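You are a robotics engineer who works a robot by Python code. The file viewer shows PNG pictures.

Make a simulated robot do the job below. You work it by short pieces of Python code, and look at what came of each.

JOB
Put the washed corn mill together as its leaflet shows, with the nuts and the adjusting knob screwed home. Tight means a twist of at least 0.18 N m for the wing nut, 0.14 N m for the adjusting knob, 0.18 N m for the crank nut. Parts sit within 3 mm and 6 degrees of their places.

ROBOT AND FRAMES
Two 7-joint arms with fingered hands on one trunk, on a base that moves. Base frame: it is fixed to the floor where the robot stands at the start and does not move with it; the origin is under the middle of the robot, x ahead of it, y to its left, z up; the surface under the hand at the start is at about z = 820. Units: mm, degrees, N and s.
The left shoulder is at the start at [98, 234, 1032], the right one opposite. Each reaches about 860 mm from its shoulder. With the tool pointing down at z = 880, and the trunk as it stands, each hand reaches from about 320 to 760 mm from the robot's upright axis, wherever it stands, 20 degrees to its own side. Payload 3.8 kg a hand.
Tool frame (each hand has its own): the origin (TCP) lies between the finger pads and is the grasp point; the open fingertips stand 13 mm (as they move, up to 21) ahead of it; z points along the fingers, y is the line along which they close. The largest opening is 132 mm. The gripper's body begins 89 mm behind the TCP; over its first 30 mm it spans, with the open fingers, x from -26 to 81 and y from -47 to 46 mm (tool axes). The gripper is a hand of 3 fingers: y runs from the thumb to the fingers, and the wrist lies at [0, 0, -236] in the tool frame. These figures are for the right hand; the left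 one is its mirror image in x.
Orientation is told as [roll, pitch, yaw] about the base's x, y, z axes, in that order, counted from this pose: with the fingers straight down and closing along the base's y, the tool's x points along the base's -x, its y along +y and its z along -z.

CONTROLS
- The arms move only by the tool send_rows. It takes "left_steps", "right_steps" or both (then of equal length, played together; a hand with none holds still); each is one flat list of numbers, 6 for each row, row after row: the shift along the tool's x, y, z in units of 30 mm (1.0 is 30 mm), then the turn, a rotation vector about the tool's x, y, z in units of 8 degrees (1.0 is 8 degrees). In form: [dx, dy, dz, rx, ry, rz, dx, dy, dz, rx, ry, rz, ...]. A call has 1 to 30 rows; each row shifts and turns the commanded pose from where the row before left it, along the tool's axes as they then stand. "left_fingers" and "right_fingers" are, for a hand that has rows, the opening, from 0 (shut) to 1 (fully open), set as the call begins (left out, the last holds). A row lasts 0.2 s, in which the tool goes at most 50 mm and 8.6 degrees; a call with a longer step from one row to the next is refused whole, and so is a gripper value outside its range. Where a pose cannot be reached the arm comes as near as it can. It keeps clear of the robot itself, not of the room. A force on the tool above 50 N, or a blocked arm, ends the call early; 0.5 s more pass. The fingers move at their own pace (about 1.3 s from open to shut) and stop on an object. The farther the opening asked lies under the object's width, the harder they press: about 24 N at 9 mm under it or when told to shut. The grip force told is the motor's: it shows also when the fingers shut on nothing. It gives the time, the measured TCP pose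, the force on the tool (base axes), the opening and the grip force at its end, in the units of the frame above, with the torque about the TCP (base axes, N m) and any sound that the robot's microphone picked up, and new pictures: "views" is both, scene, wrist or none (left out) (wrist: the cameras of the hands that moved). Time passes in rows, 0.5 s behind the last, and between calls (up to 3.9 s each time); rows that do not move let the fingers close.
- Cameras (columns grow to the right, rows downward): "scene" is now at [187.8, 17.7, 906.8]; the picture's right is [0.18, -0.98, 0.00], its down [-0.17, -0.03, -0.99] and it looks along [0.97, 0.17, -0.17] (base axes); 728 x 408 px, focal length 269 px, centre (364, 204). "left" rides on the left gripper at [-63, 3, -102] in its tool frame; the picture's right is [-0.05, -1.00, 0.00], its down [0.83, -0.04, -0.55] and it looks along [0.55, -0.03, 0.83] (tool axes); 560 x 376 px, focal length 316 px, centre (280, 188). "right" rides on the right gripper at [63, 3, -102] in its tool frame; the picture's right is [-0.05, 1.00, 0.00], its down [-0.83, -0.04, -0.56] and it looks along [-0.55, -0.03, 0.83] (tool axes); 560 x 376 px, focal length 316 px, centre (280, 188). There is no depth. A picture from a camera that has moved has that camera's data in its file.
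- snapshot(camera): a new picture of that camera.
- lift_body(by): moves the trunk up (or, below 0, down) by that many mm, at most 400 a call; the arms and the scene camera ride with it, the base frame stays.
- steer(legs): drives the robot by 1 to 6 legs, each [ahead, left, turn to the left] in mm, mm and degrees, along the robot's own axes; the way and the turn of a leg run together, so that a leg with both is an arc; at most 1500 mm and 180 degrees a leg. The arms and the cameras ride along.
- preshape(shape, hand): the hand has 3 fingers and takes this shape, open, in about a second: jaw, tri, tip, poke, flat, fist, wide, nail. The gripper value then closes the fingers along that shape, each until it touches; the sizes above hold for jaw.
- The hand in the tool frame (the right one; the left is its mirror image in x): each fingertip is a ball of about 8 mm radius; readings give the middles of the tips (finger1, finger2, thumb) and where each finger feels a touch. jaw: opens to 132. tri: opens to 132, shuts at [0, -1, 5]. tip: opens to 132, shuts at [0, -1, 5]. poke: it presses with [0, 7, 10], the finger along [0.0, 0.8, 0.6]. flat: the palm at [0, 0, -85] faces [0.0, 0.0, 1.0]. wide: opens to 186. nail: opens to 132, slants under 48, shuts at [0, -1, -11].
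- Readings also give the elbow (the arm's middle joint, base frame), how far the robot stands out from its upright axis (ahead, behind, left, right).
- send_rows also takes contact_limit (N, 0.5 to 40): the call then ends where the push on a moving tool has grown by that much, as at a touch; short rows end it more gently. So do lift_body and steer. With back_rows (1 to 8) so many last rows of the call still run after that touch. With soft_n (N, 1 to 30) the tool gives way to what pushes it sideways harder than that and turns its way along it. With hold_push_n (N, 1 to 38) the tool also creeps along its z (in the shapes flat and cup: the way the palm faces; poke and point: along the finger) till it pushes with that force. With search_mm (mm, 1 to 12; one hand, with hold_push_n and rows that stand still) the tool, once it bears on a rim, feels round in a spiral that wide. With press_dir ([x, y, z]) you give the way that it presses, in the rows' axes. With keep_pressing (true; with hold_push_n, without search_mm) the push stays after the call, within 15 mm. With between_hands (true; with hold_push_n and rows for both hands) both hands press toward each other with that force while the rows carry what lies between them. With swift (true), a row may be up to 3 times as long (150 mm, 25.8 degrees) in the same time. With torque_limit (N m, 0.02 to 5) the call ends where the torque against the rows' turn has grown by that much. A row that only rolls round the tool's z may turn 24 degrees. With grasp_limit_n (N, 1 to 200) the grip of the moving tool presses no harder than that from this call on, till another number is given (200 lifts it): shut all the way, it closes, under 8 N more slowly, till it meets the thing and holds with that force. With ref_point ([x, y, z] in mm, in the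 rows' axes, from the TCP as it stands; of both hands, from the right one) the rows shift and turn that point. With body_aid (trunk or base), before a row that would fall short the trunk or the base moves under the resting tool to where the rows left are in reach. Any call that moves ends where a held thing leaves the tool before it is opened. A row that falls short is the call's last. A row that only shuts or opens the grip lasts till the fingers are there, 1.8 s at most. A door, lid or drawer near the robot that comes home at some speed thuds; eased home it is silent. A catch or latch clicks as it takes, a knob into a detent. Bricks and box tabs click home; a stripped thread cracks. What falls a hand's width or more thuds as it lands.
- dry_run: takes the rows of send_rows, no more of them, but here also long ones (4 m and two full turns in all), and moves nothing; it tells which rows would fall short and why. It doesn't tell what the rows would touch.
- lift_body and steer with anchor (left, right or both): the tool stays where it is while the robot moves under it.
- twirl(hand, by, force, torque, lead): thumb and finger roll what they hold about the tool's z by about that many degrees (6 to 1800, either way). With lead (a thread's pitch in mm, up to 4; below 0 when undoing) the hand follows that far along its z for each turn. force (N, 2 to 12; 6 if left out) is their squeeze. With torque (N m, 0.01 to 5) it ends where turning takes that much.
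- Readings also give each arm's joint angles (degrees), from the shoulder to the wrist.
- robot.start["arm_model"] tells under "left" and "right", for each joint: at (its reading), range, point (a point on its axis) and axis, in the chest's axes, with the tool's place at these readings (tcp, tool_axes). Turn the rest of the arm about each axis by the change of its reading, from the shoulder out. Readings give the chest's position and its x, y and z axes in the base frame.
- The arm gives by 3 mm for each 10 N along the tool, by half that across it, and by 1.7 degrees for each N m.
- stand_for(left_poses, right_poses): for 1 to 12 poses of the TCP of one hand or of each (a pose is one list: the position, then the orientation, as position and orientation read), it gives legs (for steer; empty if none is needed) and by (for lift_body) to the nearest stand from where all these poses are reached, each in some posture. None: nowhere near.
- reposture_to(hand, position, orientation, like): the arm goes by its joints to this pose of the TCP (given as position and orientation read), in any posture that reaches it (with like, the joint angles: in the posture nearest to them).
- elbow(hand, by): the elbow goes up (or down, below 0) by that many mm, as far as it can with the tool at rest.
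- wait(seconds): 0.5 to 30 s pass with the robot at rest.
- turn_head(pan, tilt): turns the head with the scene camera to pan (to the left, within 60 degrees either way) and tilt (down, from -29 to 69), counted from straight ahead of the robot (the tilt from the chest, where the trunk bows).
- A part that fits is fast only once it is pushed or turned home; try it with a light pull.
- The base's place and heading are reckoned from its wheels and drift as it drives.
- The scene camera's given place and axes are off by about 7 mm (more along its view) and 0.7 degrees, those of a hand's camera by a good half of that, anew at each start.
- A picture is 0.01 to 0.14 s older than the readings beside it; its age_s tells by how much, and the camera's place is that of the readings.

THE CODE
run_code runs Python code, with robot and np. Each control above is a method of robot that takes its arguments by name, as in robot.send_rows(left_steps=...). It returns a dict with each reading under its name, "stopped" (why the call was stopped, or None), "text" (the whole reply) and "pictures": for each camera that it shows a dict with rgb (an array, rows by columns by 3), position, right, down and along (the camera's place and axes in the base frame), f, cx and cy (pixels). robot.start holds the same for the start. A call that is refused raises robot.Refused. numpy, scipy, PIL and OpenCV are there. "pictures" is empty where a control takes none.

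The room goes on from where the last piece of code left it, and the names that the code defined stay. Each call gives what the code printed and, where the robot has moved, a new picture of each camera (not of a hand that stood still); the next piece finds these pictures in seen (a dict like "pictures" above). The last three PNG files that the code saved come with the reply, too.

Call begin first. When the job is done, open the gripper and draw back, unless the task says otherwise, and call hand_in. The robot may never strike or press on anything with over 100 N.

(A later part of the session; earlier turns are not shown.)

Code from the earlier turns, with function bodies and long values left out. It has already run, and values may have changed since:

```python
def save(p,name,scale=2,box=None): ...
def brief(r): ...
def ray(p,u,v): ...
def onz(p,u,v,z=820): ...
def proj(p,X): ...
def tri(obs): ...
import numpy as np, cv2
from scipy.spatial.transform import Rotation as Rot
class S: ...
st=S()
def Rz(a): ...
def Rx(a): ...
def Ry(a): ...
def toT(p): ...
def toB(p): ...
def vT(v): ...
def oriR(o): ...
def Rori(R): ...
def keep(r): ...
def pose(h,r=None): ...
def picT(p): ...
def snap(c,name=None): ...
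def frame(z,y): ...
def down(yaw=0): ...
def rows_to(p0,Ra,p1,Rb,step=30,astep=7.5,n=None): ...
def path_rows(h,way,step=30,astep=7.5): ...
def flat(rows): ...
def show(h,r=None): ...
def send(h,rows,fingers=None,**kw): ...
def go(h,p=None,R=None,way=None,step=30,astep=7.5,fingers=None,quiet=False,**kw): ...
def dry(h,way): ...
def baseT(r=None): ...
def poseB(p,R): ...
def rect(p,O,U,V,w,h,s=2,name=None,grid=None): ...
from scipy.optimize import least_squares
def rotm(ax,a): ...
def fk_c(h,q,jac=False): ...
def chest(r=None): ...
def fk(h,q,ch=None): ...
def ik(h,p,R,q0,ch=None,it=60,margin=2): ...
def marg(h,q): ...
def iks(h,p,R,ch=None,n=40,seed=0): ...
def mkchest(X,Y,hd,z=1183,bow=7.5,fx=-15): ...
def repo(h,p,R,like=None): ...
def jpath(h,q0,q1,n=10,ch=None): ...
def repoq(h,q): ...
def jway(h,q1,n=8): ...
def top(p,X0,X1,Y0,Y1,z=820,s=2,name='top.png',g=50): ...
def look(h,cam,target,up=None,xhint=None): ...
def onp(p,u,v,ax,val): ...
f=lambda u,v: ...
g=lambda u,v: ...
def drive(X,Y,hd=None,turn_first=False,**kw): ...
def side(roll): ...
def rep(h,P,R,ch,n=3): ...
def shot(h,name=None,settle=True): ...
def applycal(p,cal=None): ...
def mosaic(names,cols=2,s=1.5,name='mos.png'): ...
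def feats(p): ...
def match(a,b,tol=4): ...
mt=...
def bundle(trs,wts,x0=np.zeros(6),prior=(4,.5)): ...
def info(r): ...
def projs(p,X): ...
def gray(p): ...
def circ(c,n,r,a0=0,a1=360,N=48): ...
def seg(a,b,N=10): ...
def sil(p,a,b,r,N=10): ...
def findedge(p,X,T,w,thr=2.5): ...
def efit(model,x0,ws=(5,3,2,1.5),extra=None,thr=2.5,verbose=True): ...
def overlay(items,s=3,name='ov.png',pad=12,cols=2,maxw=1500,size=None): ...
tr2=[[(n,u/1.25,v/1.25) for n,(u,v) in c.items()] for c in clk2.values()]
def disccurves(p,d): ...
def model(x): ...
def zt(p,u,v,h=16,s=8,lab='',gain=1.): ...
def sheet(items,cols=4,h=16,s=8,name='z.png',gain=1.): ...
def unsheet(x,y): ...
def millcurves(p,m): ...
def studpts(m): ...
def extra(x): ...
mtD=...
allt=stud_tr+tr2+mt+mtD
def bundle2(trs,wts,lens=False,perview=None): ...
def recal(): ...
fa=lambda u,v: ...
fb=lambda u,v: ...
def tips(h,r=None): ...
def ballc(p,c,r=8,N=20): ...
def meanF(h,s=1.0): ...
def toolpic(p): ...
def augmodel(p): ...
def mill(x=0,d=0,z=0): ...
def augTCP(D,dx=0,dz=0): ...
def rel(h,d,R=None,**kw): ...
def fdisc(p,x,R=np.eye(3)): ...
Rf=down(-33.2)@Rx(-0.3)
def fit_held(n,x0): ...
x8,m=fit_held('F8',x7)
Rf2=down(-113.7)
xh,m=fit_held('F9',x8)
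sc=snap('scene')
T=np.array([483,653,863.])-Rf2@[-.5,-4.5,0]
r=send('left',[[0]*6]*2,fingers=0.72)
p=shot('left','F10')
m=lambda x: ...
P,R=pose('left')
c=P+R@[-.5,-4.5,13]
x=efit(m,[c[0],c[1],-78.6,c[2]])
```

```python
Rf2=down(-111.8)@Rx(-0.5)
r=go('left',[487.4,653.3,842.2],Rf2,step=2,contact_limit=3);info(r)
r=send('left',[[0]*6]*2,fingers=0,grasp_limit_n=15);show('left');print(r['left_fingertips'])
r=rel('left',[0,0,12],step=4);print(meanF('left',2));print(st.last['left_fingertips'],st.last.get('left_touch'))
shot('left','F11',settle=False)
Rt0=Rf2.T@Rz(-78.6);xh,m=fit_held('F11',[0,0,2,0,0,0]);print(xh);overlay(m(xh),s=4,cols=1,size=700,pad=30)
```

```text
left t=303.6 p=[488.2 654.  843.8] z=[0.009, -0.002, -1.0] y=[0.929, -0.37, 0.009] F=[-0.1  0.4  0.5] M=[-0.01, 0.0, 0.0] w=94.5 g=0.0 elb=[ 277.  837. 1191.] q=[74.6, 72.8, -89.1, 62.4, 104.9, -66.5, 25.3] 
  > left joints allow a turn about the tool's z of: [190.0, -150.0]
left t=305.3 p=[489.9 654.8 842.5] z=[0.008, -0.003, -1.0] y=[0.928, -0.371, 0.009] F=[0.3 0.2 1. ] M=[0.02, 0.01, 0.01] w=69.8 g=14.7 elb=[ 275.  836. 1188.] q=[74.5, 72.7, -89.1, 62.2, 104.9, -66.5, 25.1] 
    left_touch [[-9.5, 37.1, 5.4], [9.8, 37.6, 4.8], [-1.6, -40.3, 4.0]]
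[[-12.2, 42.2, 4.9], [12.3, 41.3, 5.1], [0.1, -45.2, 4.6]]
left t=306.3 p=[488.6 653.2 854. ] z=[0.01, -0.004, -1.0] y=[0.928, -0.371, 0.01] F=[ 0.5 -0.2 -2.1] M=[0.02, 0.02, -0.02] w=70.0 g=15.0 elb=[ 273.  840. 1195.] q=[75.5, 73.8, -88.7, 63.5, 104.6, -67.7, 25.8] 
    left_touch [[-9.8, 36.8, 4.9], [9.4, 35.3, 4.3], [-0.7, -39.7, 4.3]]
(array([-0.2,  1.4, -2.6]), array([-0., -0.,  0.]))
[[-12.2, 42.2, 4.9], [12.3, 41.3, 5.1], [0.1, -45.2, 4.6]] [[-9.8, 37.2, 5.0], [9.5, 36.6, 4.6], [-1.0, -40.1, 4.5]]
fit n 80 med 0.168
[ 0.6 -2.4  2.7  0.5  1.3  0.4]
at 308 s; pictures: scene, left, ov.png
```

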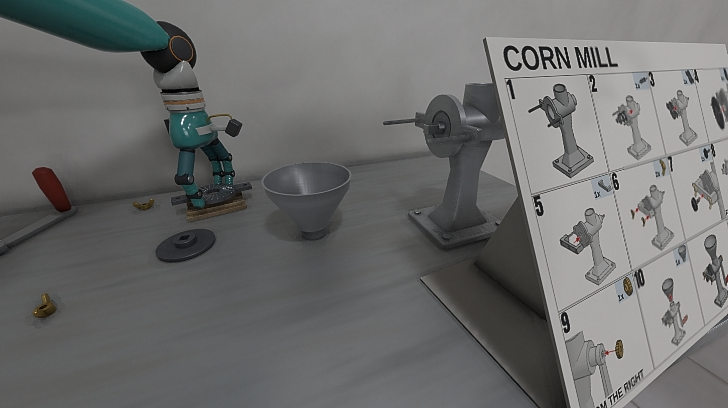

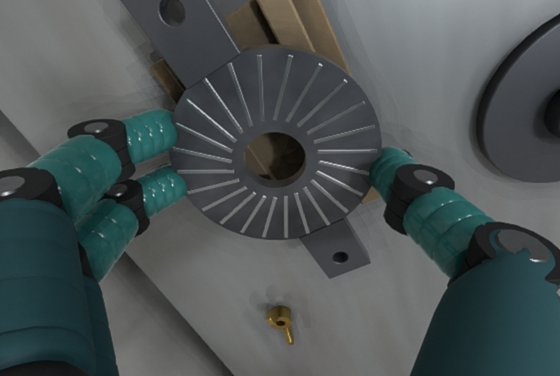

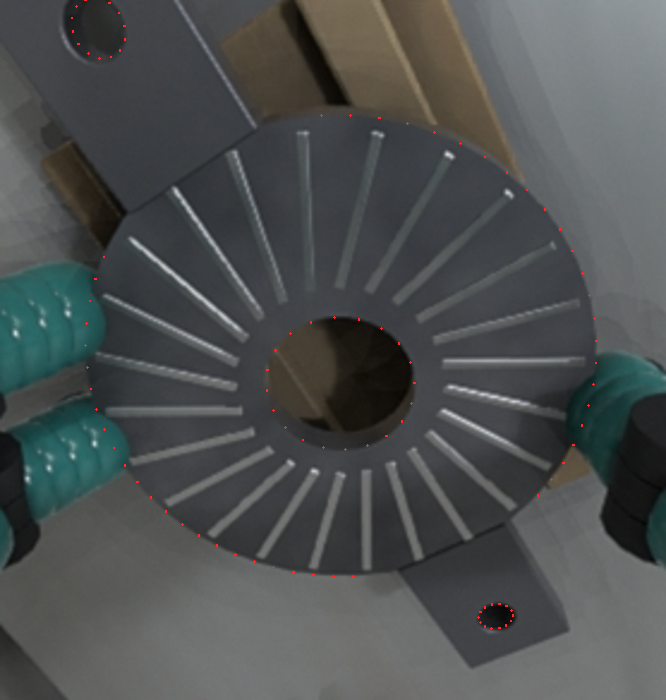

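```python
Rd=Rt0@Rot.from_rotvec(np.radians(xh[3:]-[0,.6,0])).as_matrix();cd=xh[:3].copy()
def Rpart(roll=0,yaw=0,pitch=0):
    """part frame at the mill: x along +X, z (its top) outward along +Y; roll>0 lifts the far (+X) side"""
    return Rz(st.my+yaw)@Rx(pitch)@Ry(-roll)@np.array([[1,0,0],[0,0,1.],[0,-1,0]])
def tcp_for(c,Rw,cd,Rd):
    R=Rw@Rd.T;return np.array(c)-R@cd,R
P1,R1=tcp_for(mill(0,130,70),Rpart(),cd,Rd);print(P1,R1)
way=[([470,660,960],Rf2),([400,620,1030],down(-70)@Ry(25)),(P1+[30,70,0],R1),(P1,R1)]
print(np.round((down(-70)@Ry(25))[:,2],2))
```

```text
[ 260.4  439.8 1058.3] [[-0.8  0.6  0. ]
 [-0.   0.  -1. ]
 [-0.6 -0.8  0. ]]
[-0.1  0.4 -0.9]
at 308 s; pictures: none, as the robot has not moved
```

```python
way=[([470,660,960],Rf2),([380,640,1030],Rx(-35)@down(-33)),([290,500,1070],Rx(15)@R1)]
d=dry('left',way+[(P1,R1)])
for w in way:
    r=go('left',*w,step=20,astep=5);info(r)
```

```text
10 rows: every row is in reach
left fingertips at the last pose, as now bent (base frame): [[720.0, 139.0, 1028.0], [713.0, 158.0, 1016.0], [702.0, 195.0, 1095.0]]
left t=310.0 p=[470.6 662.6 958.8] z=[0.01, -0.004, -1.0] y=[0.928, -0.371, 0.01] F=[ 0.5  0.3 -1.7] M=[-0.03, 0.02, -0.02] w=70.0 g=14.9 elb=[ 262.  876. 1249.] q=[84.8, 83.1, -87.2, 74.4, 104.3, -77.9, 30.3] 
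    left_touch [[-10.4, 36.8, 6.0], [9.8, 36.3, 5.1], [-0.9, -40.2, 3.9]]
  > left joints allow a turn about the tool's z of: [200.0, -140.0]
left t=314.1 p=[ 381.1  638.3 1029.8] z=[0.001, -0.571, -0.821] y=[0.546, 0.688, -0.478] F=[-0.7  0.2 -2.9] M=[0.04, -0.01, 0.02] w=70.0 g=15.3 elb=[ 194.  995. 1286.] q=[77.7, 109.3, -81.0, 104.4, 130.3, -49.5, 100.6] 
    left_touch [[-10.0, 36.8, 5.1], [9.6, 35.9, 4.7], [-0.8, -39.9, 3.8]]
  > left joints allow a turn about the tool's z of: [270.0, -70.0]
left t=319.2 p=[ 286.2  518.6 1085.4] z=[0.059, -0.941, -0.332] y=[0.547, 0.309, -0.778] F=[ 0.1  0.2 -3.1] M=[-0.01, 0.01, -0.03] w=69.6 g=15.3 elb=[ 169. 1017. 1099.] q=[170.7, 140.9, -147.9, 132.4, 101.4, -34.2, 126.7] 
    left_touch [[-11.3, 37.1, 4.5], [9.5, 35.9, 5.0], [-1.1, -39.4, 3.2]]
  > left joints allow a turn about the tool's z of: [0.0, -90.0]
at 319 s; pictures: scene, left
```

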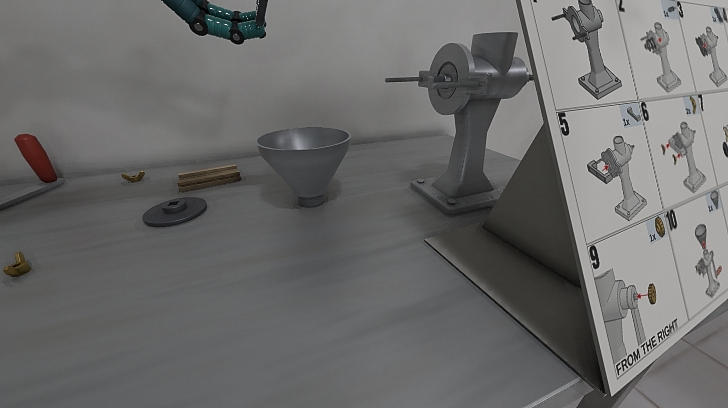

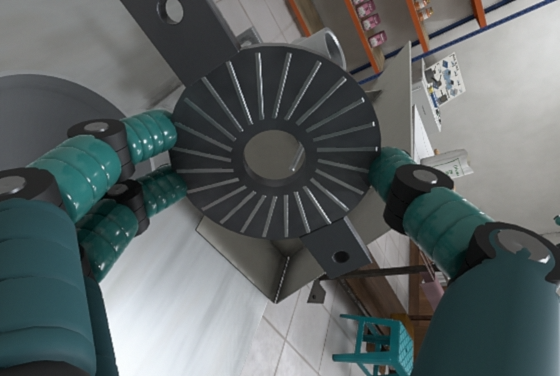

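```python
r=st.last;print(baseT(),chest()[0],r['trunk travel left (down, up)'],r['chest axes']);show('right')
def sing(q): # angle of the upper arm from joint 1's axis
    return abs(107-q[1])
for name,ch in [('now',chest()),('up',mkchest(-231,642,-44.3)),('Y740',mkchest(-231,740,-44.3)),('Y740 -35',mkchest(-231,740,-35))]:
    print(name)
    for P,R in [([290,500,1070],Rx(15)@R1),([261,380,990],R1),([419,700,835],down(-60))]:
        qs=[q for q in iks('left',P,R,ch,n=30) if -30<q[0]<130 and fk('left',q,ch)[2][3][2]>1000 and q[6]>-20]
        print('  ',P,[np.round(q).astype(int).tolist()+[int(fk('left',q,ch)[2][3][2])] for q in sorted(qs,key=lambda q:q[0])[::max(1,len(qs)//3)]])
```

```text
[-230.   643.   -44.4] [-218.1  633.  1146. ] [-440.0, 42.0] [[-0.4476, -0.8435, -0.297], [0.8834, -0.4687, -0.0002], [-0.139, -0.2624, 0.9549]]
right t=319.2 p=[-192.9  126.1 1228.5] z=[0.646, -0.202, -0.736] y=[0.202, 0.975, -0.09] F=[ 0.4 -0.5  1. ] M=[-0.05, -0.0, 0.0] w=45.7 g=0.1 elb=[-599.  242. 1255.] q=[-67.6, 97.5, 122.2, 116.1, -61.2, 73.4, 89.6] 
    left_touch [[-11.3, 37.1, 4.5], [9.5, 35.9, 5.0], [-1.1, -39.4, 3.2]]
now
   [290, 500, 1070] [[0, 80, 21, 129, 105, -25, 125, 1090], [92, 117, -92, 132, -132, -13, 9, 1250]]
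   [261, 380, 990] [[30, 66, -27, 120, 161, 4, 47, 1000]]
   [419, 700, 835] [[27, 68, 1, 96, 69, -101, 87, 1022], [82, 5, 89, 98, -63, -106, -6, 1004], [109, 13, 122, 97, -88, -75, -13, 1150], [125, 92, -143, 97, 111, -49, 86, 1256]]
up
   [290, 500, 1070] [[5, 74, 3, 122, 102, -27, 120, 1089], [10, 95, -15, 123, 162, -8, 69, 1198], [17, 99, -25, 123, -159, -8, 32, 1224], [34, 103, -45, 124, -132, -11, 7, 1247], [70, 105, -84, 125, -121, -15, -6, 1269]]
   [261, 380, 990] [[25, 57, -32, 109, 162, -3, 41, 1009], [26, 59, -34, 110, -162, -3, 6, 1017], [26, 59, -34, 110, -159, -3, 3, 1018], [27, 60, -36, 110, 40, 4, 165, 1023], [33, 65, -46, 110, 78, 11, 132, 1056]]
   [419, 700, 835] [[29, 68, -18, 86, 70, -91, 86, 1074], [62, 4, 77, 87, -49, -108, 8, 1000], [104, 79, -139, 87, 120, -43, 80, 1277]]
Y740
   [290, 500, 1070] [[27, 53, -6, 116, 75, -42, 135, 1008], [54, 85, -55, 117, 62, -5, 170, 1187], [60, 87, -63, 118, -156, 2, 29, 1203], [64, 87, -68, 118, 161, 2, 73, 1211], [124, -1, 145, 117, -38, -109, 12, 1294]]
   [261, 380, 990] [[40, 47, -42, 97, 35, -1, 167, 1002], [40, 47, -42, 97, -161, 1, 4, 1003], [41, 47, -42, 97, -162, 1, 5, 1003], [105, -20, 143, 96, 1, -102, 21, 1160]]
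   [419, 700, 835] [[39, 46, -8, 77, 48, -106, 82, 1009], [65, 72, -71, 79, 90, -73, 95, 1160], [73, -2, 84, 79, -59, -98, 17, 1045]]
Y740 -35
   [290, 500, 1070] [[44, 55, -28, 108, 81, -33, 133, 1051], [78, 74, -79, 109, -161, -1, 36, 1209], [81, 75, -83, 109, 67, 2, 169, 1218]]
   [261, 380, 990] [[51, 38, -50, 87, 158, -4, 45, 1009], [53, 40, -54, 87, -162, -4, 7, 1020], [54, 41, -56, 87, 38, 5, 169, 1026], [56, 42, -59, 87, 58, 7, 152, 1037]]
   [419, 700, 835] [[51, 30, -4, 65, 30, -108, 71, 1005], [55, 42, -27, 65, 54, -98, 82, 1046], [70, -4, 67, 66, -48, -101, 29, 1035], [76, 57, -80, 66, 93, -73, 90, 1158]]
at 319 s; pictures: none, as the robot has not moved
```

```python
r=keep(robot.lift_body(by=42));show('left');print(r['trunk travel left (down, up)'])
P,R=[290,470,1140],Rx(15)@R1
q,e=ik('left',P,R,[50,90,-45,120,120,-25,100]);print(q,e)
jpath('left',st.last['left_joint angles'],q,5)
```

```text
left t=320.3 p=[ 286.5  518.4 1124.9] z=[0.065, -0.939, -0.338] y=[0.547, 0.317, -0.775] F=[-0.9 -0.7 -2.8] M=[0.04, -0.0, 0.03] w=69.6 g=15.1 elb=[ 177. 1015. 1283.] q=[125.8, 114.2, -128.8, 128.4, 155.9, -9.8, 82.4] 
    left_touch [[-11.1, 37.0, 4.5], [10.4, 36.0, 5.0], [-1.6, -40.2, 4.2]]
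[-482.0, 0.0]
[ 36.2 100.6 -31.6 123.4 140.7  -8.  101.5] 0.052169267758532006
0.0 [ 126.  114. -129.  128.  156.  -10.   82.] tcp [ 287.  518. 1125.] elb [ 177. 1014. 1281.] wr [ 271.  740. 1206.]
0.2 [ 108.  111. -109.  127.  153.   -9.   86.] tcp [ 294.  509. 1129.] elb [ 185. 1003. 1290.] wr [ 276.  729. 1214.]
0.4 [ 90. 109. -90. 126. 150.  -9.  90.] tcp [ 293.  495. 1129.] elb [ 195.  992. 1290.] wr [ 279.  714. 1215.]
0.6 [ 72. 106. -70. 125. 147.  -9.  94.] tcp [ 289.  480. 1130.] elb [ 205.  983. 1281.] wr [ 280.  702. 1212.]
0.8 [ 54. 103. -51. 124. 144.  -8.  98.] tcp [ 286.  471. 1133.] elb [ 212.  981. 1264.] wr [ 280.  695. 1206.]
1.0 [ 36. 101. -32. 123. 141.  -8. 101.] tcp [ 290.  470. 1140.] elb [ 213.  986. 1244.] wr [ 282.  698. 1201.]
at 320 s; pictures: scene, right, left
```

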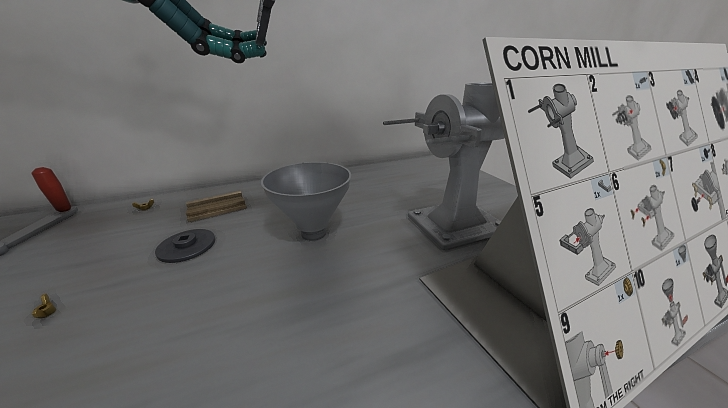

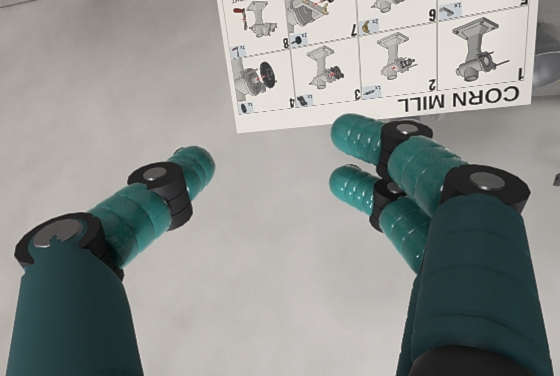

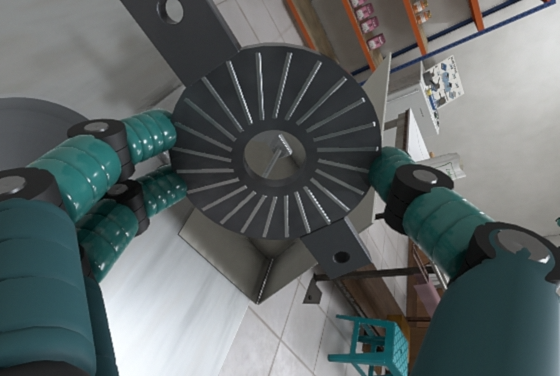

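```python
r=drive(-228,745,-38);show('left')
r=go('left',[285,560,1100],Rx(15)@R1,step=20,astep=5);info(r)
r=go('left',[270,470,1060],Rx(8)@R1,step=20,astep=5);info(r)
r=keep(robot.turn_head(pan=0,tilt=20))
```

```text
base [-223.5  743.7  -38.1] None [487.0, 280.0, 623.0, 619.0]
left t=322.5 p=[ 297.7  678.9 1126.6] z=[0.169, -0.926, -0.337] y=[0.507, 0.375, -0.776] F=[-0.5  0.6 -2.1] M=[0.01, -0.01, 0.02] w=69.6 g=15.3 elb=[ 134. 1159. 1279.] q=[126.1, 114.2, -129.0, 128.4, 156.2, -9.8, 82.0] 
    left_touch [[-10.6, 36.8, 4.6], [10.2, 36.5, 4.5], [-0.6, -39.7, 4.1]]
left t=323.2 p=[ 296.6  667.3 1125.3] z=[0.161, -0.93, -0.332] y=[0.51, 0.366, -0.778] F=[ 0.9  0.3 -1.6] M=[0.02, -0.01, 0.01] w=69.6 g=15.1 elb=[ 143. 1150. 1286.] q=[132.4, 111.7, -136.3, 127.9, 165.2, -8.0, 73.4] 
    left_touch [[-11.1, 37.5, 5.2], [10.2, 35.8, 5.3], [-0.7, -40.1, 4.4]]
  > left hand out of reach, approached as far as the arm can: row 1 (row 1: joint 3, 5 at its end (1 is at the shoulder); short by 5.0 mm and 1.0 degrees)
  > left joints allow a turn about the tool's z of: [250.0, -90.0]
left t=323.6 p=[ 295.9  665.1 1124.5] z=[0.161, -0.93, -0.332] y=[0.51, 0.366, -0.778] F=[-0.4 -0.3 -2.4] M=[0.02, 0.01, -0.01] w=69.6 g=14.5 elb=[ 143. 1148. 1286.] q=[133.1, 111.5, -137.0, 128.1, 165.1, -7.5, 73.6] 
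    left_touch [[-12.0, 36.5, 5.2], [10.5, 35.0, 4.9], [-1.8, -40.5, 4.0]]
  > left hand out of reach, approached as far as the arm can: row 1 (row 1: joint 3, 5 at its end (1 is at the shoulder); short by 18.0 mm and 1.0 degrees)
  > left joints allow a turn about the tool's z of: [250.0, -90.0]
at 325 s; pictures: scene, right, left
```

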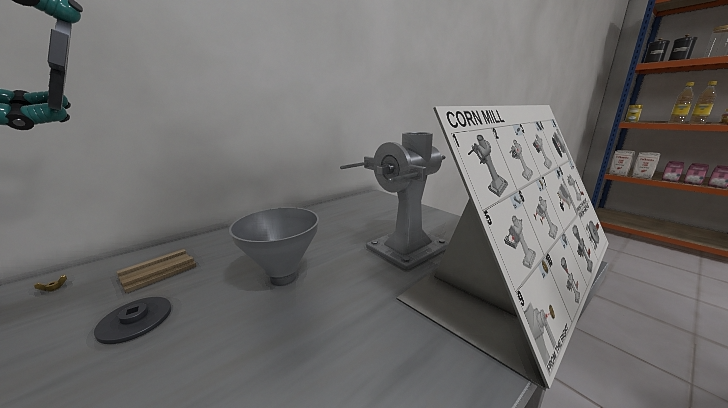

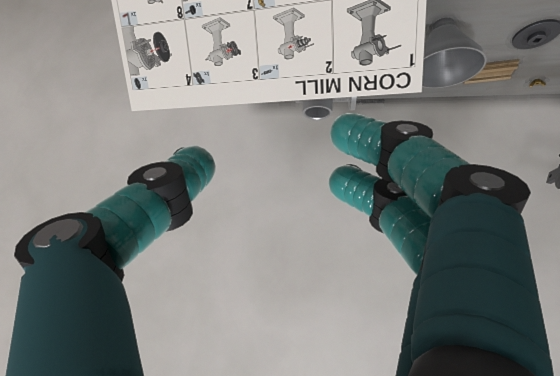

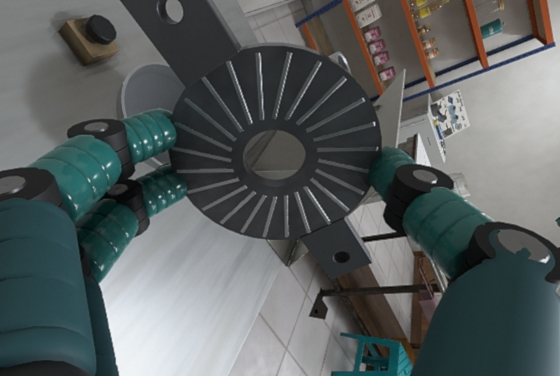

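```python
r=keep(robot.elbow(hand='left',by=-150));show('left');info(r)
```

```text
left t=325.4 p=[ 295.9  665.2 1124.4] z=[0.161, -0.93, -0.332] y=[0.51, 0.366, -0.778] F=[ 0.2  0.8 -2. ] M=[0.03, 0.01, -0.01] w=69.6 g=14.9 elb=[ 143. 1148. 1286.] q=[133.0, 111.5, -137.0, 128.1, 165.1, -7.5, 73.6] 
    left_touch [[-10.5, 37.1, 4.8], [10.1, 36.2, 4.4], [-0.9, -38.7, 3.9]]
  > left hand out of reach, approached as far as the arm can: row 1
at 325 s; pictures: scene
```

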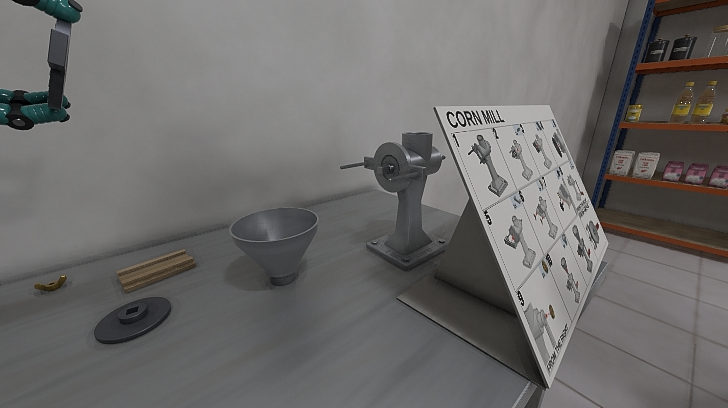

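```python
P,R=[290,560,1120],Rx(20)@R1
q,e=ik('left',P,R,[45,75,-30,115,95,-30,120]);print(q,e)
jpath('left',st.last['left_joint angles'],q,5)
r=repo('left',P,R,q);info(r)
```

```text
[ 45.2  78.6 -29.1 117.2  95.1 -29.1 138. ] 0.03432007462956893
0.0 [ 133.  112. -137.  128.  165.   -8.   74.] tcp [ 296.  666. 1125.] elb [ 144. 1149. 1288.] wr [ 257.  885. 1203.]
0.2 [ 115.  105. -115.  126.  151.  -12.   86.] tcp [ 282.  635. 1125.] elb [ 167. 1121. 1301.] wr [ 266.  851. 1221.]
0.4 [ 98.  98. -94. 124. 137. -16.  99.] tcp [ 261.  601. 1117.] elb [ 193. 1093. 1292.] wr [ 267.  811. 1224.]
0.6 [ 80.  92. -72. 122. 123. -20. 112.] tcp [ 247.  571. 1110.] elb [ 216. 1072. 1261.] wr [ 266.  780. 1219.]
0.8 [ 63.  85. -51. 119. 109. -25. 125.] tcp [ 252.  553. 1112.] elb [ 227. 1064. 1212.] wr [ 269.  767. 1211.]
1.0 [ 45.  79. -29. 117.  95. -29. 138.] tcp [ 290.  560. 1120.] elb [ 222. 1072. 1155.] wr [ 282.  782. 1200.]
Traceback (most recent call last):
  File "code79", line 5, in <module>
    r=repo('left',P,R,q);info(r)
Refused: it found no way there; nothing moved
at 325 s; pictures: scene
```

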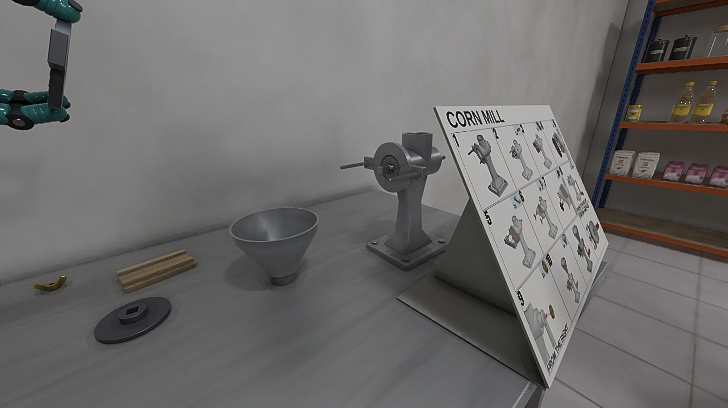

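```python
P,R=pose('left')
r=go('left',P+[0,10,-50],Rx(25)@R,step=12,astep=4);info(r)
r=go('left',[290,540,1070],Rx(45)@R1,step=15,astep=4);info(r)
```

```text
left t=327.2 p=[ 295.1  675.5 1075. ] z=[0.16, -0.699, -0.697] y=[0.514, 0.662, -0.546] F=[-0.4  0.2 -3.2] M=[0.02, 0.01, 0.02] w=69.5 g=14.5 elb=[ 166. 1117. 1311.] q=[130.7, 104.3, -126.9, 126.8, 102.1, -29.3, 140.1] 
    left_touch [[-11.0, 36.8, 4.4], [9.4, 35.6, 4.8], [-1.2, -39.6, 4.5]]
  > left joints allow a turn about the tool's z of: [310.0, -30.0]
left t=329.9 p=[ 289.8  539.4 1071.3] z=[0.035, -0.71, -0.703] y=[0.555, 0.599, -0.578] F=[ 0.3  0.5 -3. ] M=[0.03, 0.02, 0.02] w=69.6 g=14.7 elb=[ 227.  982. 1340.] q=[120.1, 77.7, -116.2, 110.8, 115.7, -22.7, 137.1] 
    left_touch [[-10.7, 37.3, 4.9], [10.6, 36.5, 4.9], [-0.7, -40.2, 4.5]]
  > left joints allow a turn about the tool's z of: [320.0, -70.0]
at 330 s; pictures: scene, left
```

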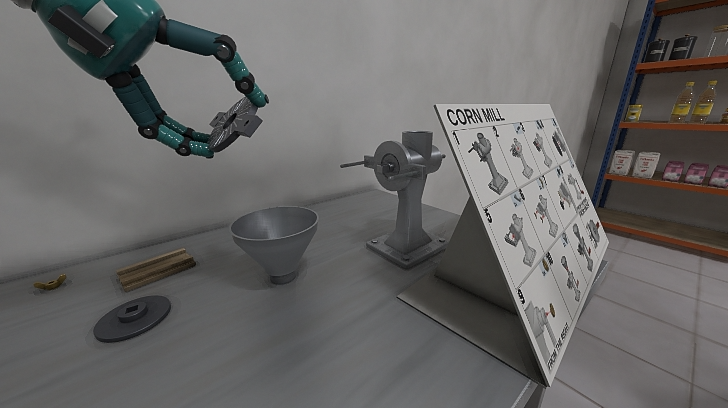

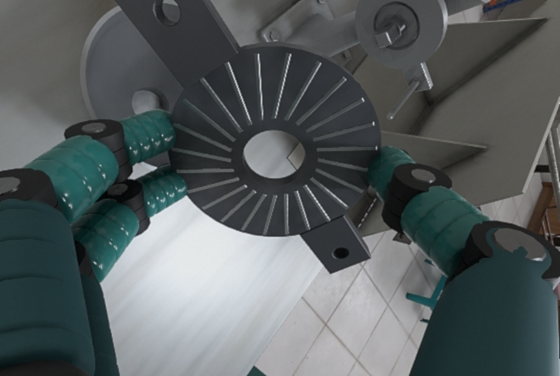

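```python
r=keep(robot.elbow(hand='left',by=-220));show('left');info(r)
r=go('left',[280,480,1050],Rx(22)@R1,step=15,astep=4);info(r)
if toT(st.last['left_elbow'])[2]>1080:
    r=keep(robot.elbow(hand='left',by=float(1040-toT(st.last['left_elbow'])[2])));show('left');info(r)
```

```text
left t=332.5 p=[ 289.9  538.8 1071.1] z=[0.033, -0.71, -0.704] y=[0.554, 0.599, -0.578] F=[ 0.1 -0.9 -2.9] M=[0.03, -0.01, 0.03] w=69.5 g=15.3 elb=[ 250.  979. 1115.] q=[55.9, 60.4, -25.8, 109.1, 80.5, -70.0, 146.1] 
    left_touch [[-10.8, 37.3, 4.4], [10.1, 36.0, 5.3], [-0.4, -40.3, 4.1]]
left t=334.1 p=[ 280.2  479.9 1048.7] z=[0.04, -0.927, -0.373] y=[0.553, 0.332, -0.765] F=[-0.4  0.5 -1.9] M=[0.04, -0.02, 0.0] w=69.8 g=15.8 elb=[ 218.  973. 1032.] q=[42.7, 50.0, -23.2, 109.6, 69.2, -45.3, 141.4] 
    left_touch [[-10.6, 37.0, 3.9], [9.7, 35.9, 4.8], [-0.5, -40.0, 3.7]]
  > left joints allow a turn about the tool's z of: [360.0, -80.0]
at 334 s; pictures: scene, left
```

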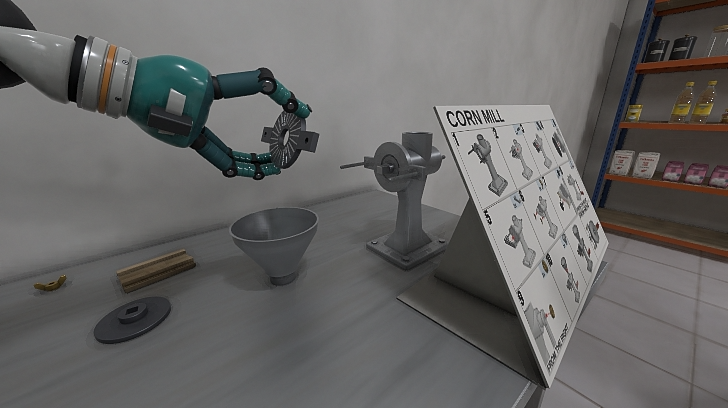

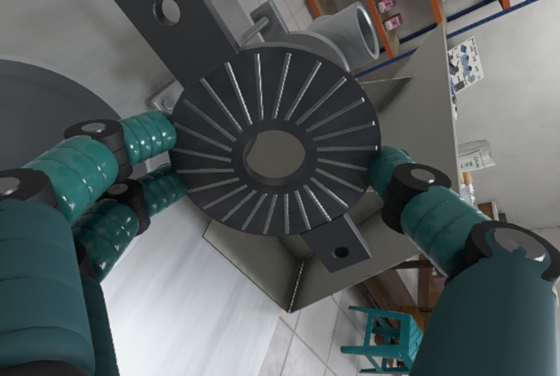

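```python
def refit(name):
    global xh,Rd,cd
    shot('left',name);xh,m=fit_held(name,xh);print(name,np.round(xh,2).tolist())
    Rd=Rt0@Rot.from_rotvec(np.radians(xh[3:]-[0,.6,0])).as_matrix();cd=xh[:3].copy();return m
m=refit('F12')
P,R=tcp_for(mill(0,80,22),Rpart(),cd,Rd)
r=go('left',P,R,step=12,astep=4,contact_limit=5);info(r)
m=refit('F13');p=st.pics['F13'];q=toolpic(p)
a=Rz(st.my)@[0,1,0]
def millitems(p): return [(p,*circ(mill(),a,43)),(p,*seg(mill(58,0),mill(58,57))),(p,*seg(mill(-58,0),mill(-58,57))),(p,*circ(mill(58,57),a,3,N=10)),(p,*circ(mill(-58,57),a,3,N=10))]
overlay(m(xh)+millitems(p),s=3.5,cols=1,size=1000,pad=30)
```

```text
fit n 34 med 0.187
F12 [-0.41, -1.53, 4.46, -2.03, 6.29, 2.01]
left t=339.0 p=[ 259.5  392.7 1010.7] z=[0.117, -0.992, -0.04] y=[0.568, 0.1, -0.817] F=[ 0.8 -0.2 -2. ] M=[0.04, -0.0, 0.03] w=69.7 g=15.0 elb=[154. 909. 948.] q=[37.5, 29.8, -27.8, 98.1, 53.4, -20.6, 134.0] 
    left_touch [[-10.3, 37.0, 5.3], [10.4, 36.3, 4.8], [-0.8, -40.3, 3.5]]
  > left joints allow a turn about the tool's z of: [360.0, -80.0]
fit n 49 med 0.277
F13 [-2.24, -1.15, 3.25, -3.58, 7.05, 2.04]
at 340 s; pictures: scene, left, ov.png
```

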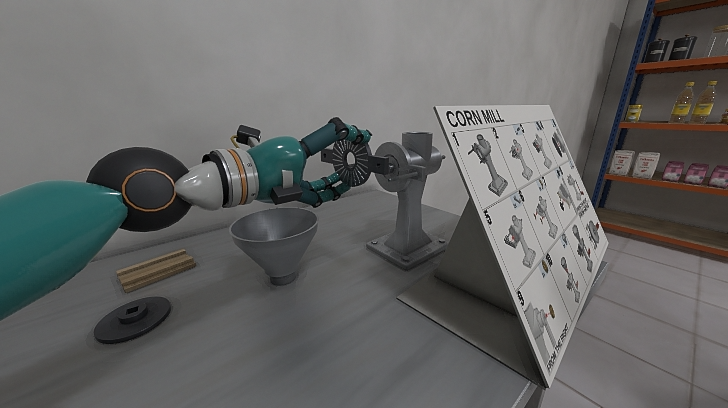

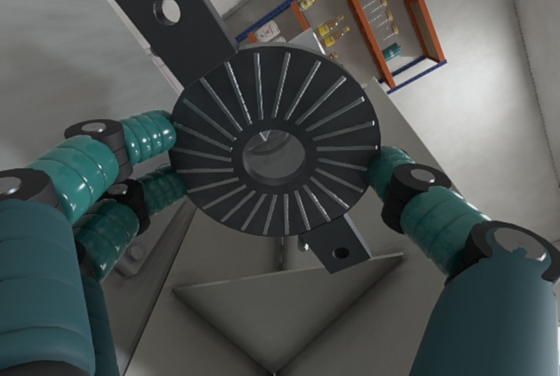

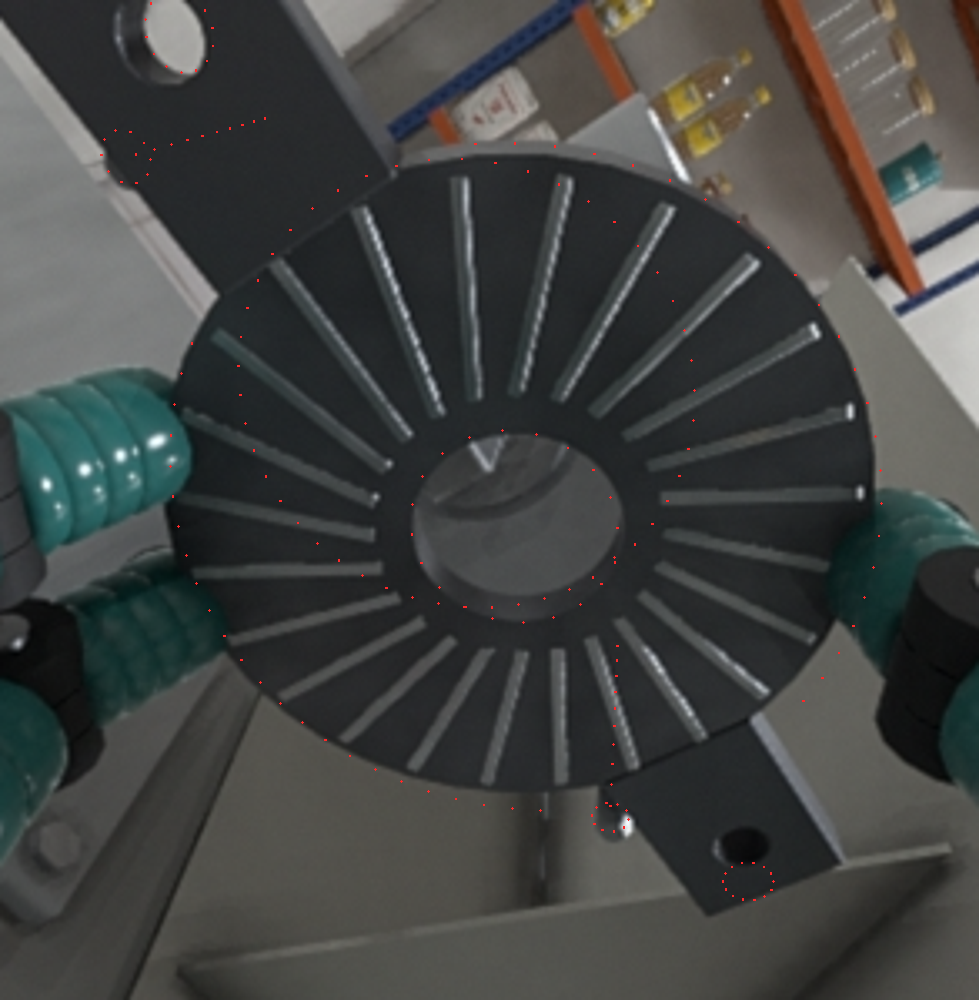

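```python
def dframe(x,R): return np.array(x[:3]),R@Rot.from_rotvec(np.radians(x[3:6])).as_matrix()
def fdisc(p,x,R=np.eye(3),g=(40,3.7,11.9,1.0)):
    c,M=dframe(x,R);a=np.radians
    def cc(o,r,a0,a1,N):
        t=a(a0+(a1-a0)*(np.arange(N)+.5)/N)[:,None];return (p,c+M@np.array(o,float)+r*(np.cos(t)*M[:,0]+np.sin(t)*M[:,1]),-np.sin(t)*M[:,0]+np.cos(t)*M[:,1])
    return [cc([0,0,0],g[0],22,158,30),cc([0,0,0],g[0],202,338,30),cc([58,0,g[3]],g[1],0,360,16),cc([-58,0,g[3]],g[1],0,360,16),cc([0,0,0],g[2],0,360,24)]
for n in ('F1','F3','F10'):
    p=st.pics[n];x0={'F1':[419,817.5,826,0,0,.8],'F3':[366.1,850.2,825,0,0,1.8],'F10':[487.7,653.2,841,0,0,-78.6]}[n]
    x=efit(lambda x:fdisc(p,[x[0],x[1],x[2],0,0,x[3]],np.eye(3),x[4:]),[*x0[:3],x0[5],40,3.7,11.9,1],ws=(3,2,1.5));print(n,np.round(x,2).tolist())
q=toolpic(st.pics['F13'])
def res(x):
    c,M=dframe(x,Rt0)
    return np.r_[proj(q,c+M@[58,0,1])-[166.5,11],proj(q,c+M@[-58,0,1])-[341,253.5],proj(q,c)-[274.5,158.5],(x[:3]-[.6,-2.4,2.7])*.3,x[3:]*.1]
x=least_squares(res,[.6,-2.4,2.7,0,0,0]).x;print(x)
m=lambda x:fdisc(q,x,Rt0)
xh=efit(m,x,ws=(3,2,1.5),thr=1.5);print(np.round(xh,2).tolist(),efit.sd.round(2).tolist());overlay(m(xh),s=3.5,cols=1,size=1000,pad=20)
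```

```text
fit n 112 med 0.111
F1 [417.81, 818.2, 825.37, 1.63, 39.94, 3.64, 11.91, 0.78]
fit n 122 med 0.119
F3 [365.87, 850.31, 824.63, 1.65, 40.07, 3.55, 11.89, 0.88]
fit n 119 med 0.126
F10 [487.69, 653.05, 841.44, -78.34, 39.89, 3.73, 11.85, 0.57]
[-2.  -1.8  3.7 -1.7 -0.5  1.4]
fit n 98 med 0.127
[-1.65, -1.79, 4.11, 0.08, -0.41, 1.47] [0.04, 0.04, 0.09, 0.13, 0.12, 0.08]
at 340 s; pictures: ov.png
```

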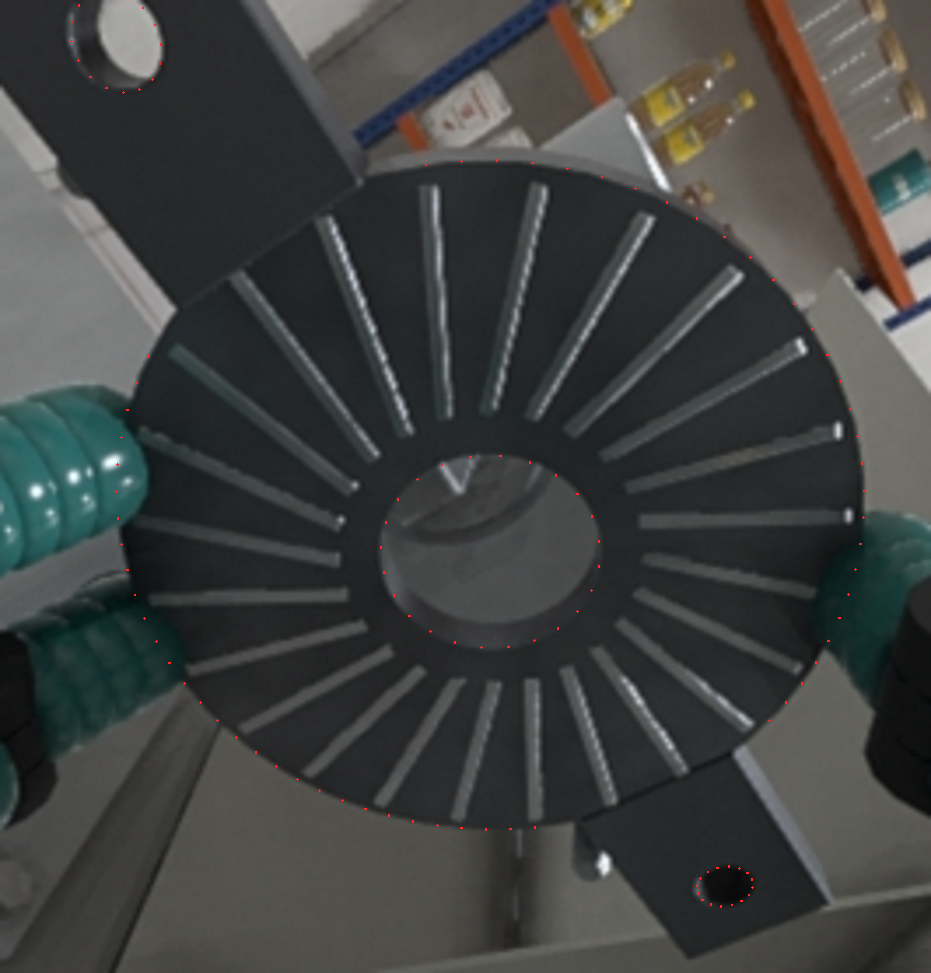

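```python
L=[]
for n,p in st.pics.items():
    if p.get('hand')=='left' and 'tool' in p:
        P,R=p['tool'];C=np.column_stack([p['raw'][k] for k in ('right','down','along')])
        L.append((n,R.T@(p['raw']['position']-P),R.T@C))
mt_=np.mean([l[1] for l in L],0);mR=Rot.from_matrix([l[2] for l in L]).mean()
print(mt_,np.std([l[1] for l in L],0).round(2).tolist(),np.std([np.degrees((mR.inv()*Rot.from_matrix(l[2])).as_rotvec()) for l in L],0).round(2).tolist())
print(mR.as_matrix().round(4).tolist())
import copy
orig={n:st.pics[n]['raw'] for n in ['M0','M1','M2','M3','M4','D1','D2','D3','D4']}
for wgt in (0,.5,1):
    for n in orig:
        P,R=st.pics[n]['tool'];C=R@mR.as_matrix();C0=np.column_stack([orig[n][k] for k in ('right','down','along')])
        Cm=Rot.from_matrix([C0,C]).mean([1-wgt+1e-9,wgt+1e-9]).as_matrix()
        st.pics[n]['raw']=dict(position=orig[n]['position']*(1-wgt)+wgt*(P+R@mt_),right=Cm[:,0],down=Cm[:,1],along=Cm[:,2])
    print(wgt);bundle2(allt,w:=[2,2,1,1]+[1]*len(tr2)+[.7]*(len(mt)+len(mtD)))
for n in orig: st.pics[n]['raw']=orig[n]
```

```text
[ -63.     3.1 -102.5] [1.11, 0.82, 0.74] [0.07, 0.07, 0.08]
[[-0.0522, 0.8306, 0.5544], [-0.9986, -0.0437, -0.0285], [0.0006, -0.5551, 0.8318]]
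0
cost 169.7 [3.22, 1.04, 2.74, -0.09, -0.21, 0.26, 0.0, 0.0]
[[319.4, 363.7, 988.5], [201.5, 361.0, 988.4], [320.6, 305.6, 989.9], [203.4, 304.1, 989.8]]
[[-0.3, 0.4], [-0.3, -0.2], [0.3, 0.2], [-0.1, -1.6], [-0.0, 1.2], [1.0, 0.9], [0.4, 0.0], [-1.6, 2.6], [-0.9, -1.9], [0.4, 0.6]]
0.5
cost 197.0 [1.71, 1.57, 0.75, -0.11, 0.17, -0.14, 0.0, 0.0]
[[319.2, 366.8, 989.0], [201.2, 361.7, 988.6], [320.3, 308.9, 990.2], [203.3, 305.2, 990.3]]
[[-0.9, 0.2], [-0.3, 0.5], [0.7, 0.5], [-0.0, -0.8], [2.3, 1.5], [0.0, 0.2], [1.1, 0.6], [-0.7, 3.2], [-0.6, -1.0], [1.7, 0.5]]
1
cost 191.0 [2.25, 2.78, -0.66, -0.01, 0.12, -0.2, 0.0, 0.0]
[[319.2, 367.9, 988.6], [201.0, 362.8, 988.3], [320.3, 310.2, 990.1], [203.2, 306.3, 990.2]]
[[-0.9, -0.3], [-0.7, 0.9], [0.6, 0.1], [-0.9, -0.3], [2.4, 2.5], [-0.1, -0.1], [1.2, 1.2], [-0.7, 2.1], [-1.7, -0.6], [1.7, 0.8]]
at 340 s; pictures: none, as the robot has not moved
```

```python
st.mount={'left':(mt_,mR.as_matrix())}
def toolpic(p):
    t,C=st.mount[p['hand']];q=dict(p);q['raw']=dict(position=t,right=C[:,0],down=C[:,1],along=C[:,2]);return applycal(q)
def shot(h,name=None,settle=True):
    if settle: keep(robot.wait(seconds=0.5))
    p=snap(h);P,R=pose(h);p['hand']=h
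    if h in st.mount:
        t,C=st.mount[h];P=(P+p['position']-R@t)/2;p['position']=P+R@t
    p['tool']=(P,R);p['raw']={k:p[k].copy() for k in ('position','right','down','along')}
    p=applycal(p)
    if name: st.pics[name]=p
    return p
def fit_held(n,x0,ws=(3,2,1.5)):
    q=toolpic(st.pics[n]);m=lambda x:fdisc(q,x,Rt0,(40,3.65,11.9,.8))
    return efit(m,x0,ws=ws,thr=1.5),m
for n,x0 in [('F11',[.6,-2.4,2.7,.5,1.3,.4]),('F13',xh)]:
    x,m=fit_held(n,x0);print(n,np.round(x,2).tolist())
xh=x
def refit(name):
    global xh,Rd,cd
    shot('left',name);xh,m=fit_held(name,xh);print(name,np.round(xh,2).tolist())
    cd,Rd=dframe(xh,Rt0);return m
cd,Rd=dframe(xh,Rt0)
P,R=tcp_for(mill(0,73,27),Rpart(),cd,Rd)
r=go('left',P,R,step=5,astep=3,contact_limit=3);info(r)
m=refit('F14');p=st.pics['F14']
overlay(m(xh)+millitems(p),s=3.5,cols=1,size=1000,pad=30)
```

```text
fit n 67 med 0.102
F11 [-1.5, -1.05, 3.09, 0.57, 0.54, 0.7]
fit n 100 med 0.131
F13 [-2.35, -0.64, 3.54, 0.15, -0.28, 1.4]
left t=340.8 p=[ 258.8  382.5 1014.4] z=[0.018, -1.0, -0.006] y=[0.569, 0.015, -0.822] F=[-0.2 -0.1 -2.4] M=[0.03, -0.02, -0.02] w=69.1 g=15.2 elb=[ 226.  919. 1043.] q=[53.3, 45.5, -54.1, 92.9, 79.4, 1.9, 129.3] 
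    left_touch [[-11.2, 36.5, 5.3], [9.5, 35.7, 5.2], [-0.9, -39.6, 4.0]]
  > left joints allow a turn about the tool's z of: [360.0, -130.0]
fit n 98 med 0.137
F14 [-2.25, -0.64, 3.58, -0.07, -0.15, 1.36]
at 341 s; pictures: scene, left, ov.png
```

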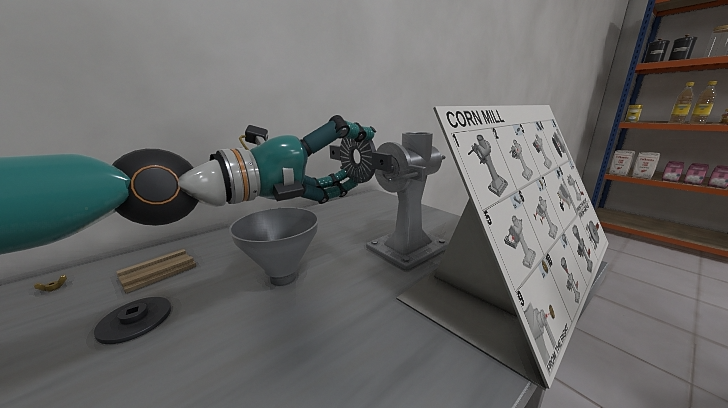

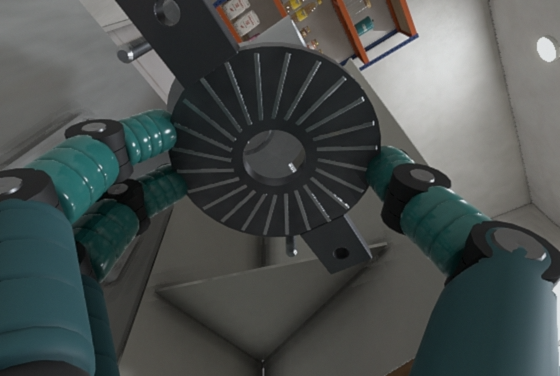

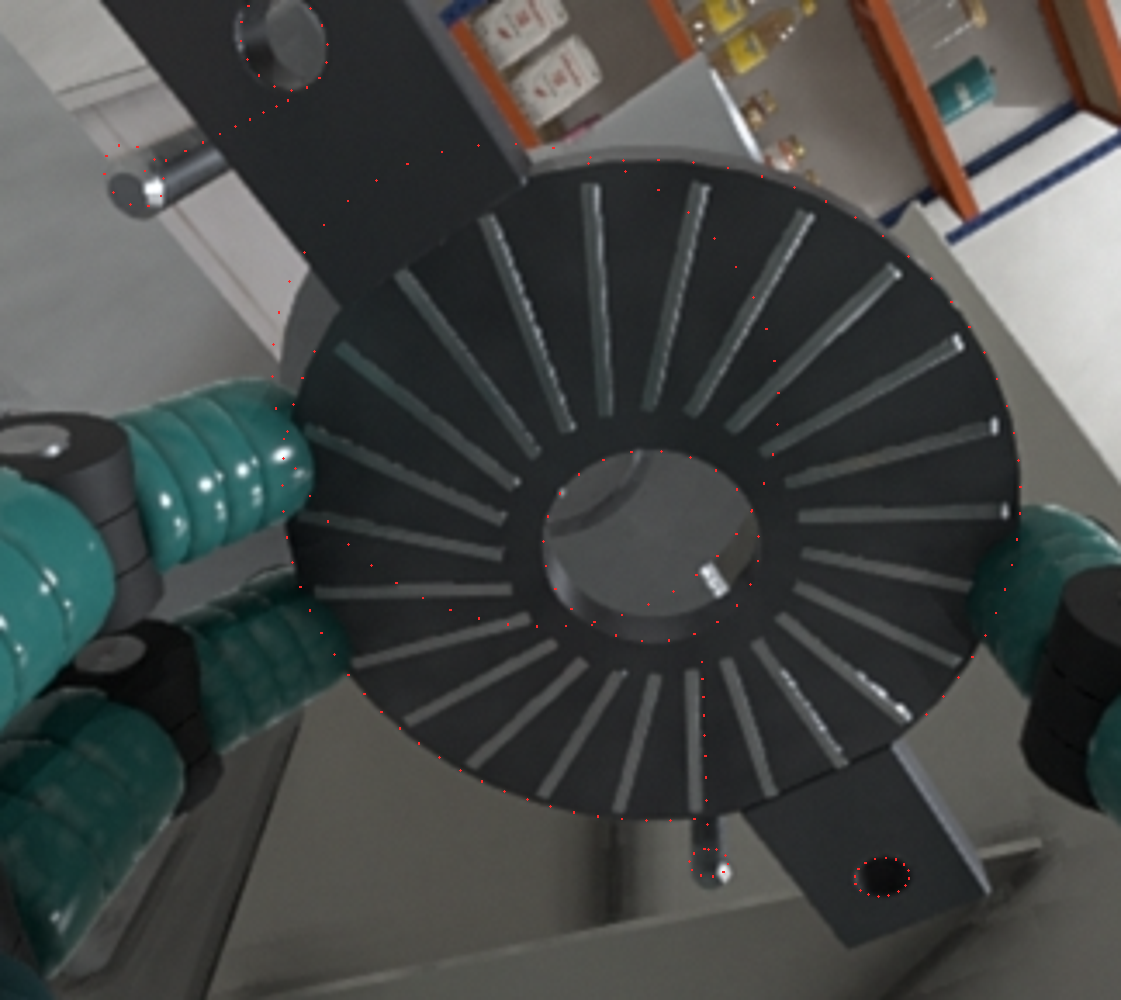

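```python
sheet([('F14',126,55),('F14',291,251)],2,16,14,gain=1.6)
```

```text
at 341 s; pictures: z.png
```

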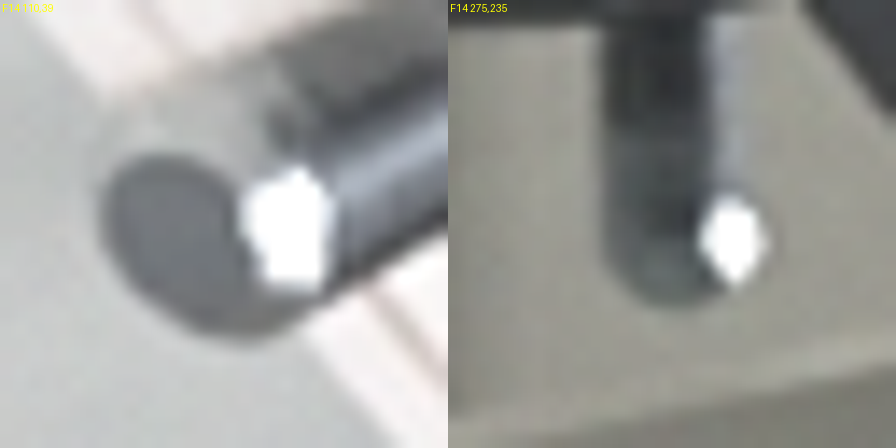

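```python
t1,t2=unsheet(180,236),unsheet(672,270);p=st.pics['F14']
def res(x): 
    M=Rz(st.my)@Ry(-x[3]);return np.r_[proj(p,x[:3]+M@[58,57,0])-t1[1:],proj(p,x[:3]+M@[-58,57,0])-t2[1:],x[3]*1.0]
s=least_squares(res,[*st.O,0]);print(s.x.round(2).tolist(),s.fun.round(2).tolist())
st.O=s.x[:3];roll=s.x[3]
P0,R0_=p['tool'];print('disc now',P0+R0_@cd-st.O,(R0_@Rd).round(3).tolist())
def step(h,dP,dR=np.eye(3),R=None,**kw):
    """purely relative move: dP in table axes, dR a rotation in table axes about the TCP"""
    P,Rn=pose(h);return go(h,P+np.array(dP,float),dR@Rn,**kw)
P,R=tcp_for(mill(0,70,0),Rpart(roll),cd,Rd)
r=step('left',P-P0,R@R0_.T,step=4,astep=2,contact_limit=3)
m=refit('F15');p=st.pics['F15']
sheet([('F15',166,16),('F15',335,245)],2,24,10,gain=1.8)
print(proj(p,mill(58,57)),proj(p,mill(-58,57)))
```

```text
[259.96, 309.44, 989.44, -0.02] [0.0, -0.0, -0.0, 0.0, -0.02]
disc now [-0.7 69.4 26.8] [[1.0, 0.001, -0.014], [0.014, 0.0, 1.0], [0.001, -1.0, 0.0]]
left t=343.1 p=[258.  382.3 988.4] z=[0.026, -1.0, -0.007] y=[0.568, 0.021, -0.823] F=[ 0.6  0.2 -2.3] M=[0.01, -0.01, 0.03] w=69.1 g=15.1 elb=[ 231.  912. 1046.] q=[54.8, 45.5, -60.3, 90.4, 77.4, 7.9, 132.3] 
    left_touch [[-10.9, 37.7, 4.7], [9.9, 36.3, 4.6], [-0.3, -40.1, 3.7]]
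fit n 101 med 0.126
F15 [-2.24, -0.67, 3.62, 0.01, -0.12, 1.42]
[179.1  14.1] [334.9 236.3]
at 344 s; pictures: scene, left, z.png
```

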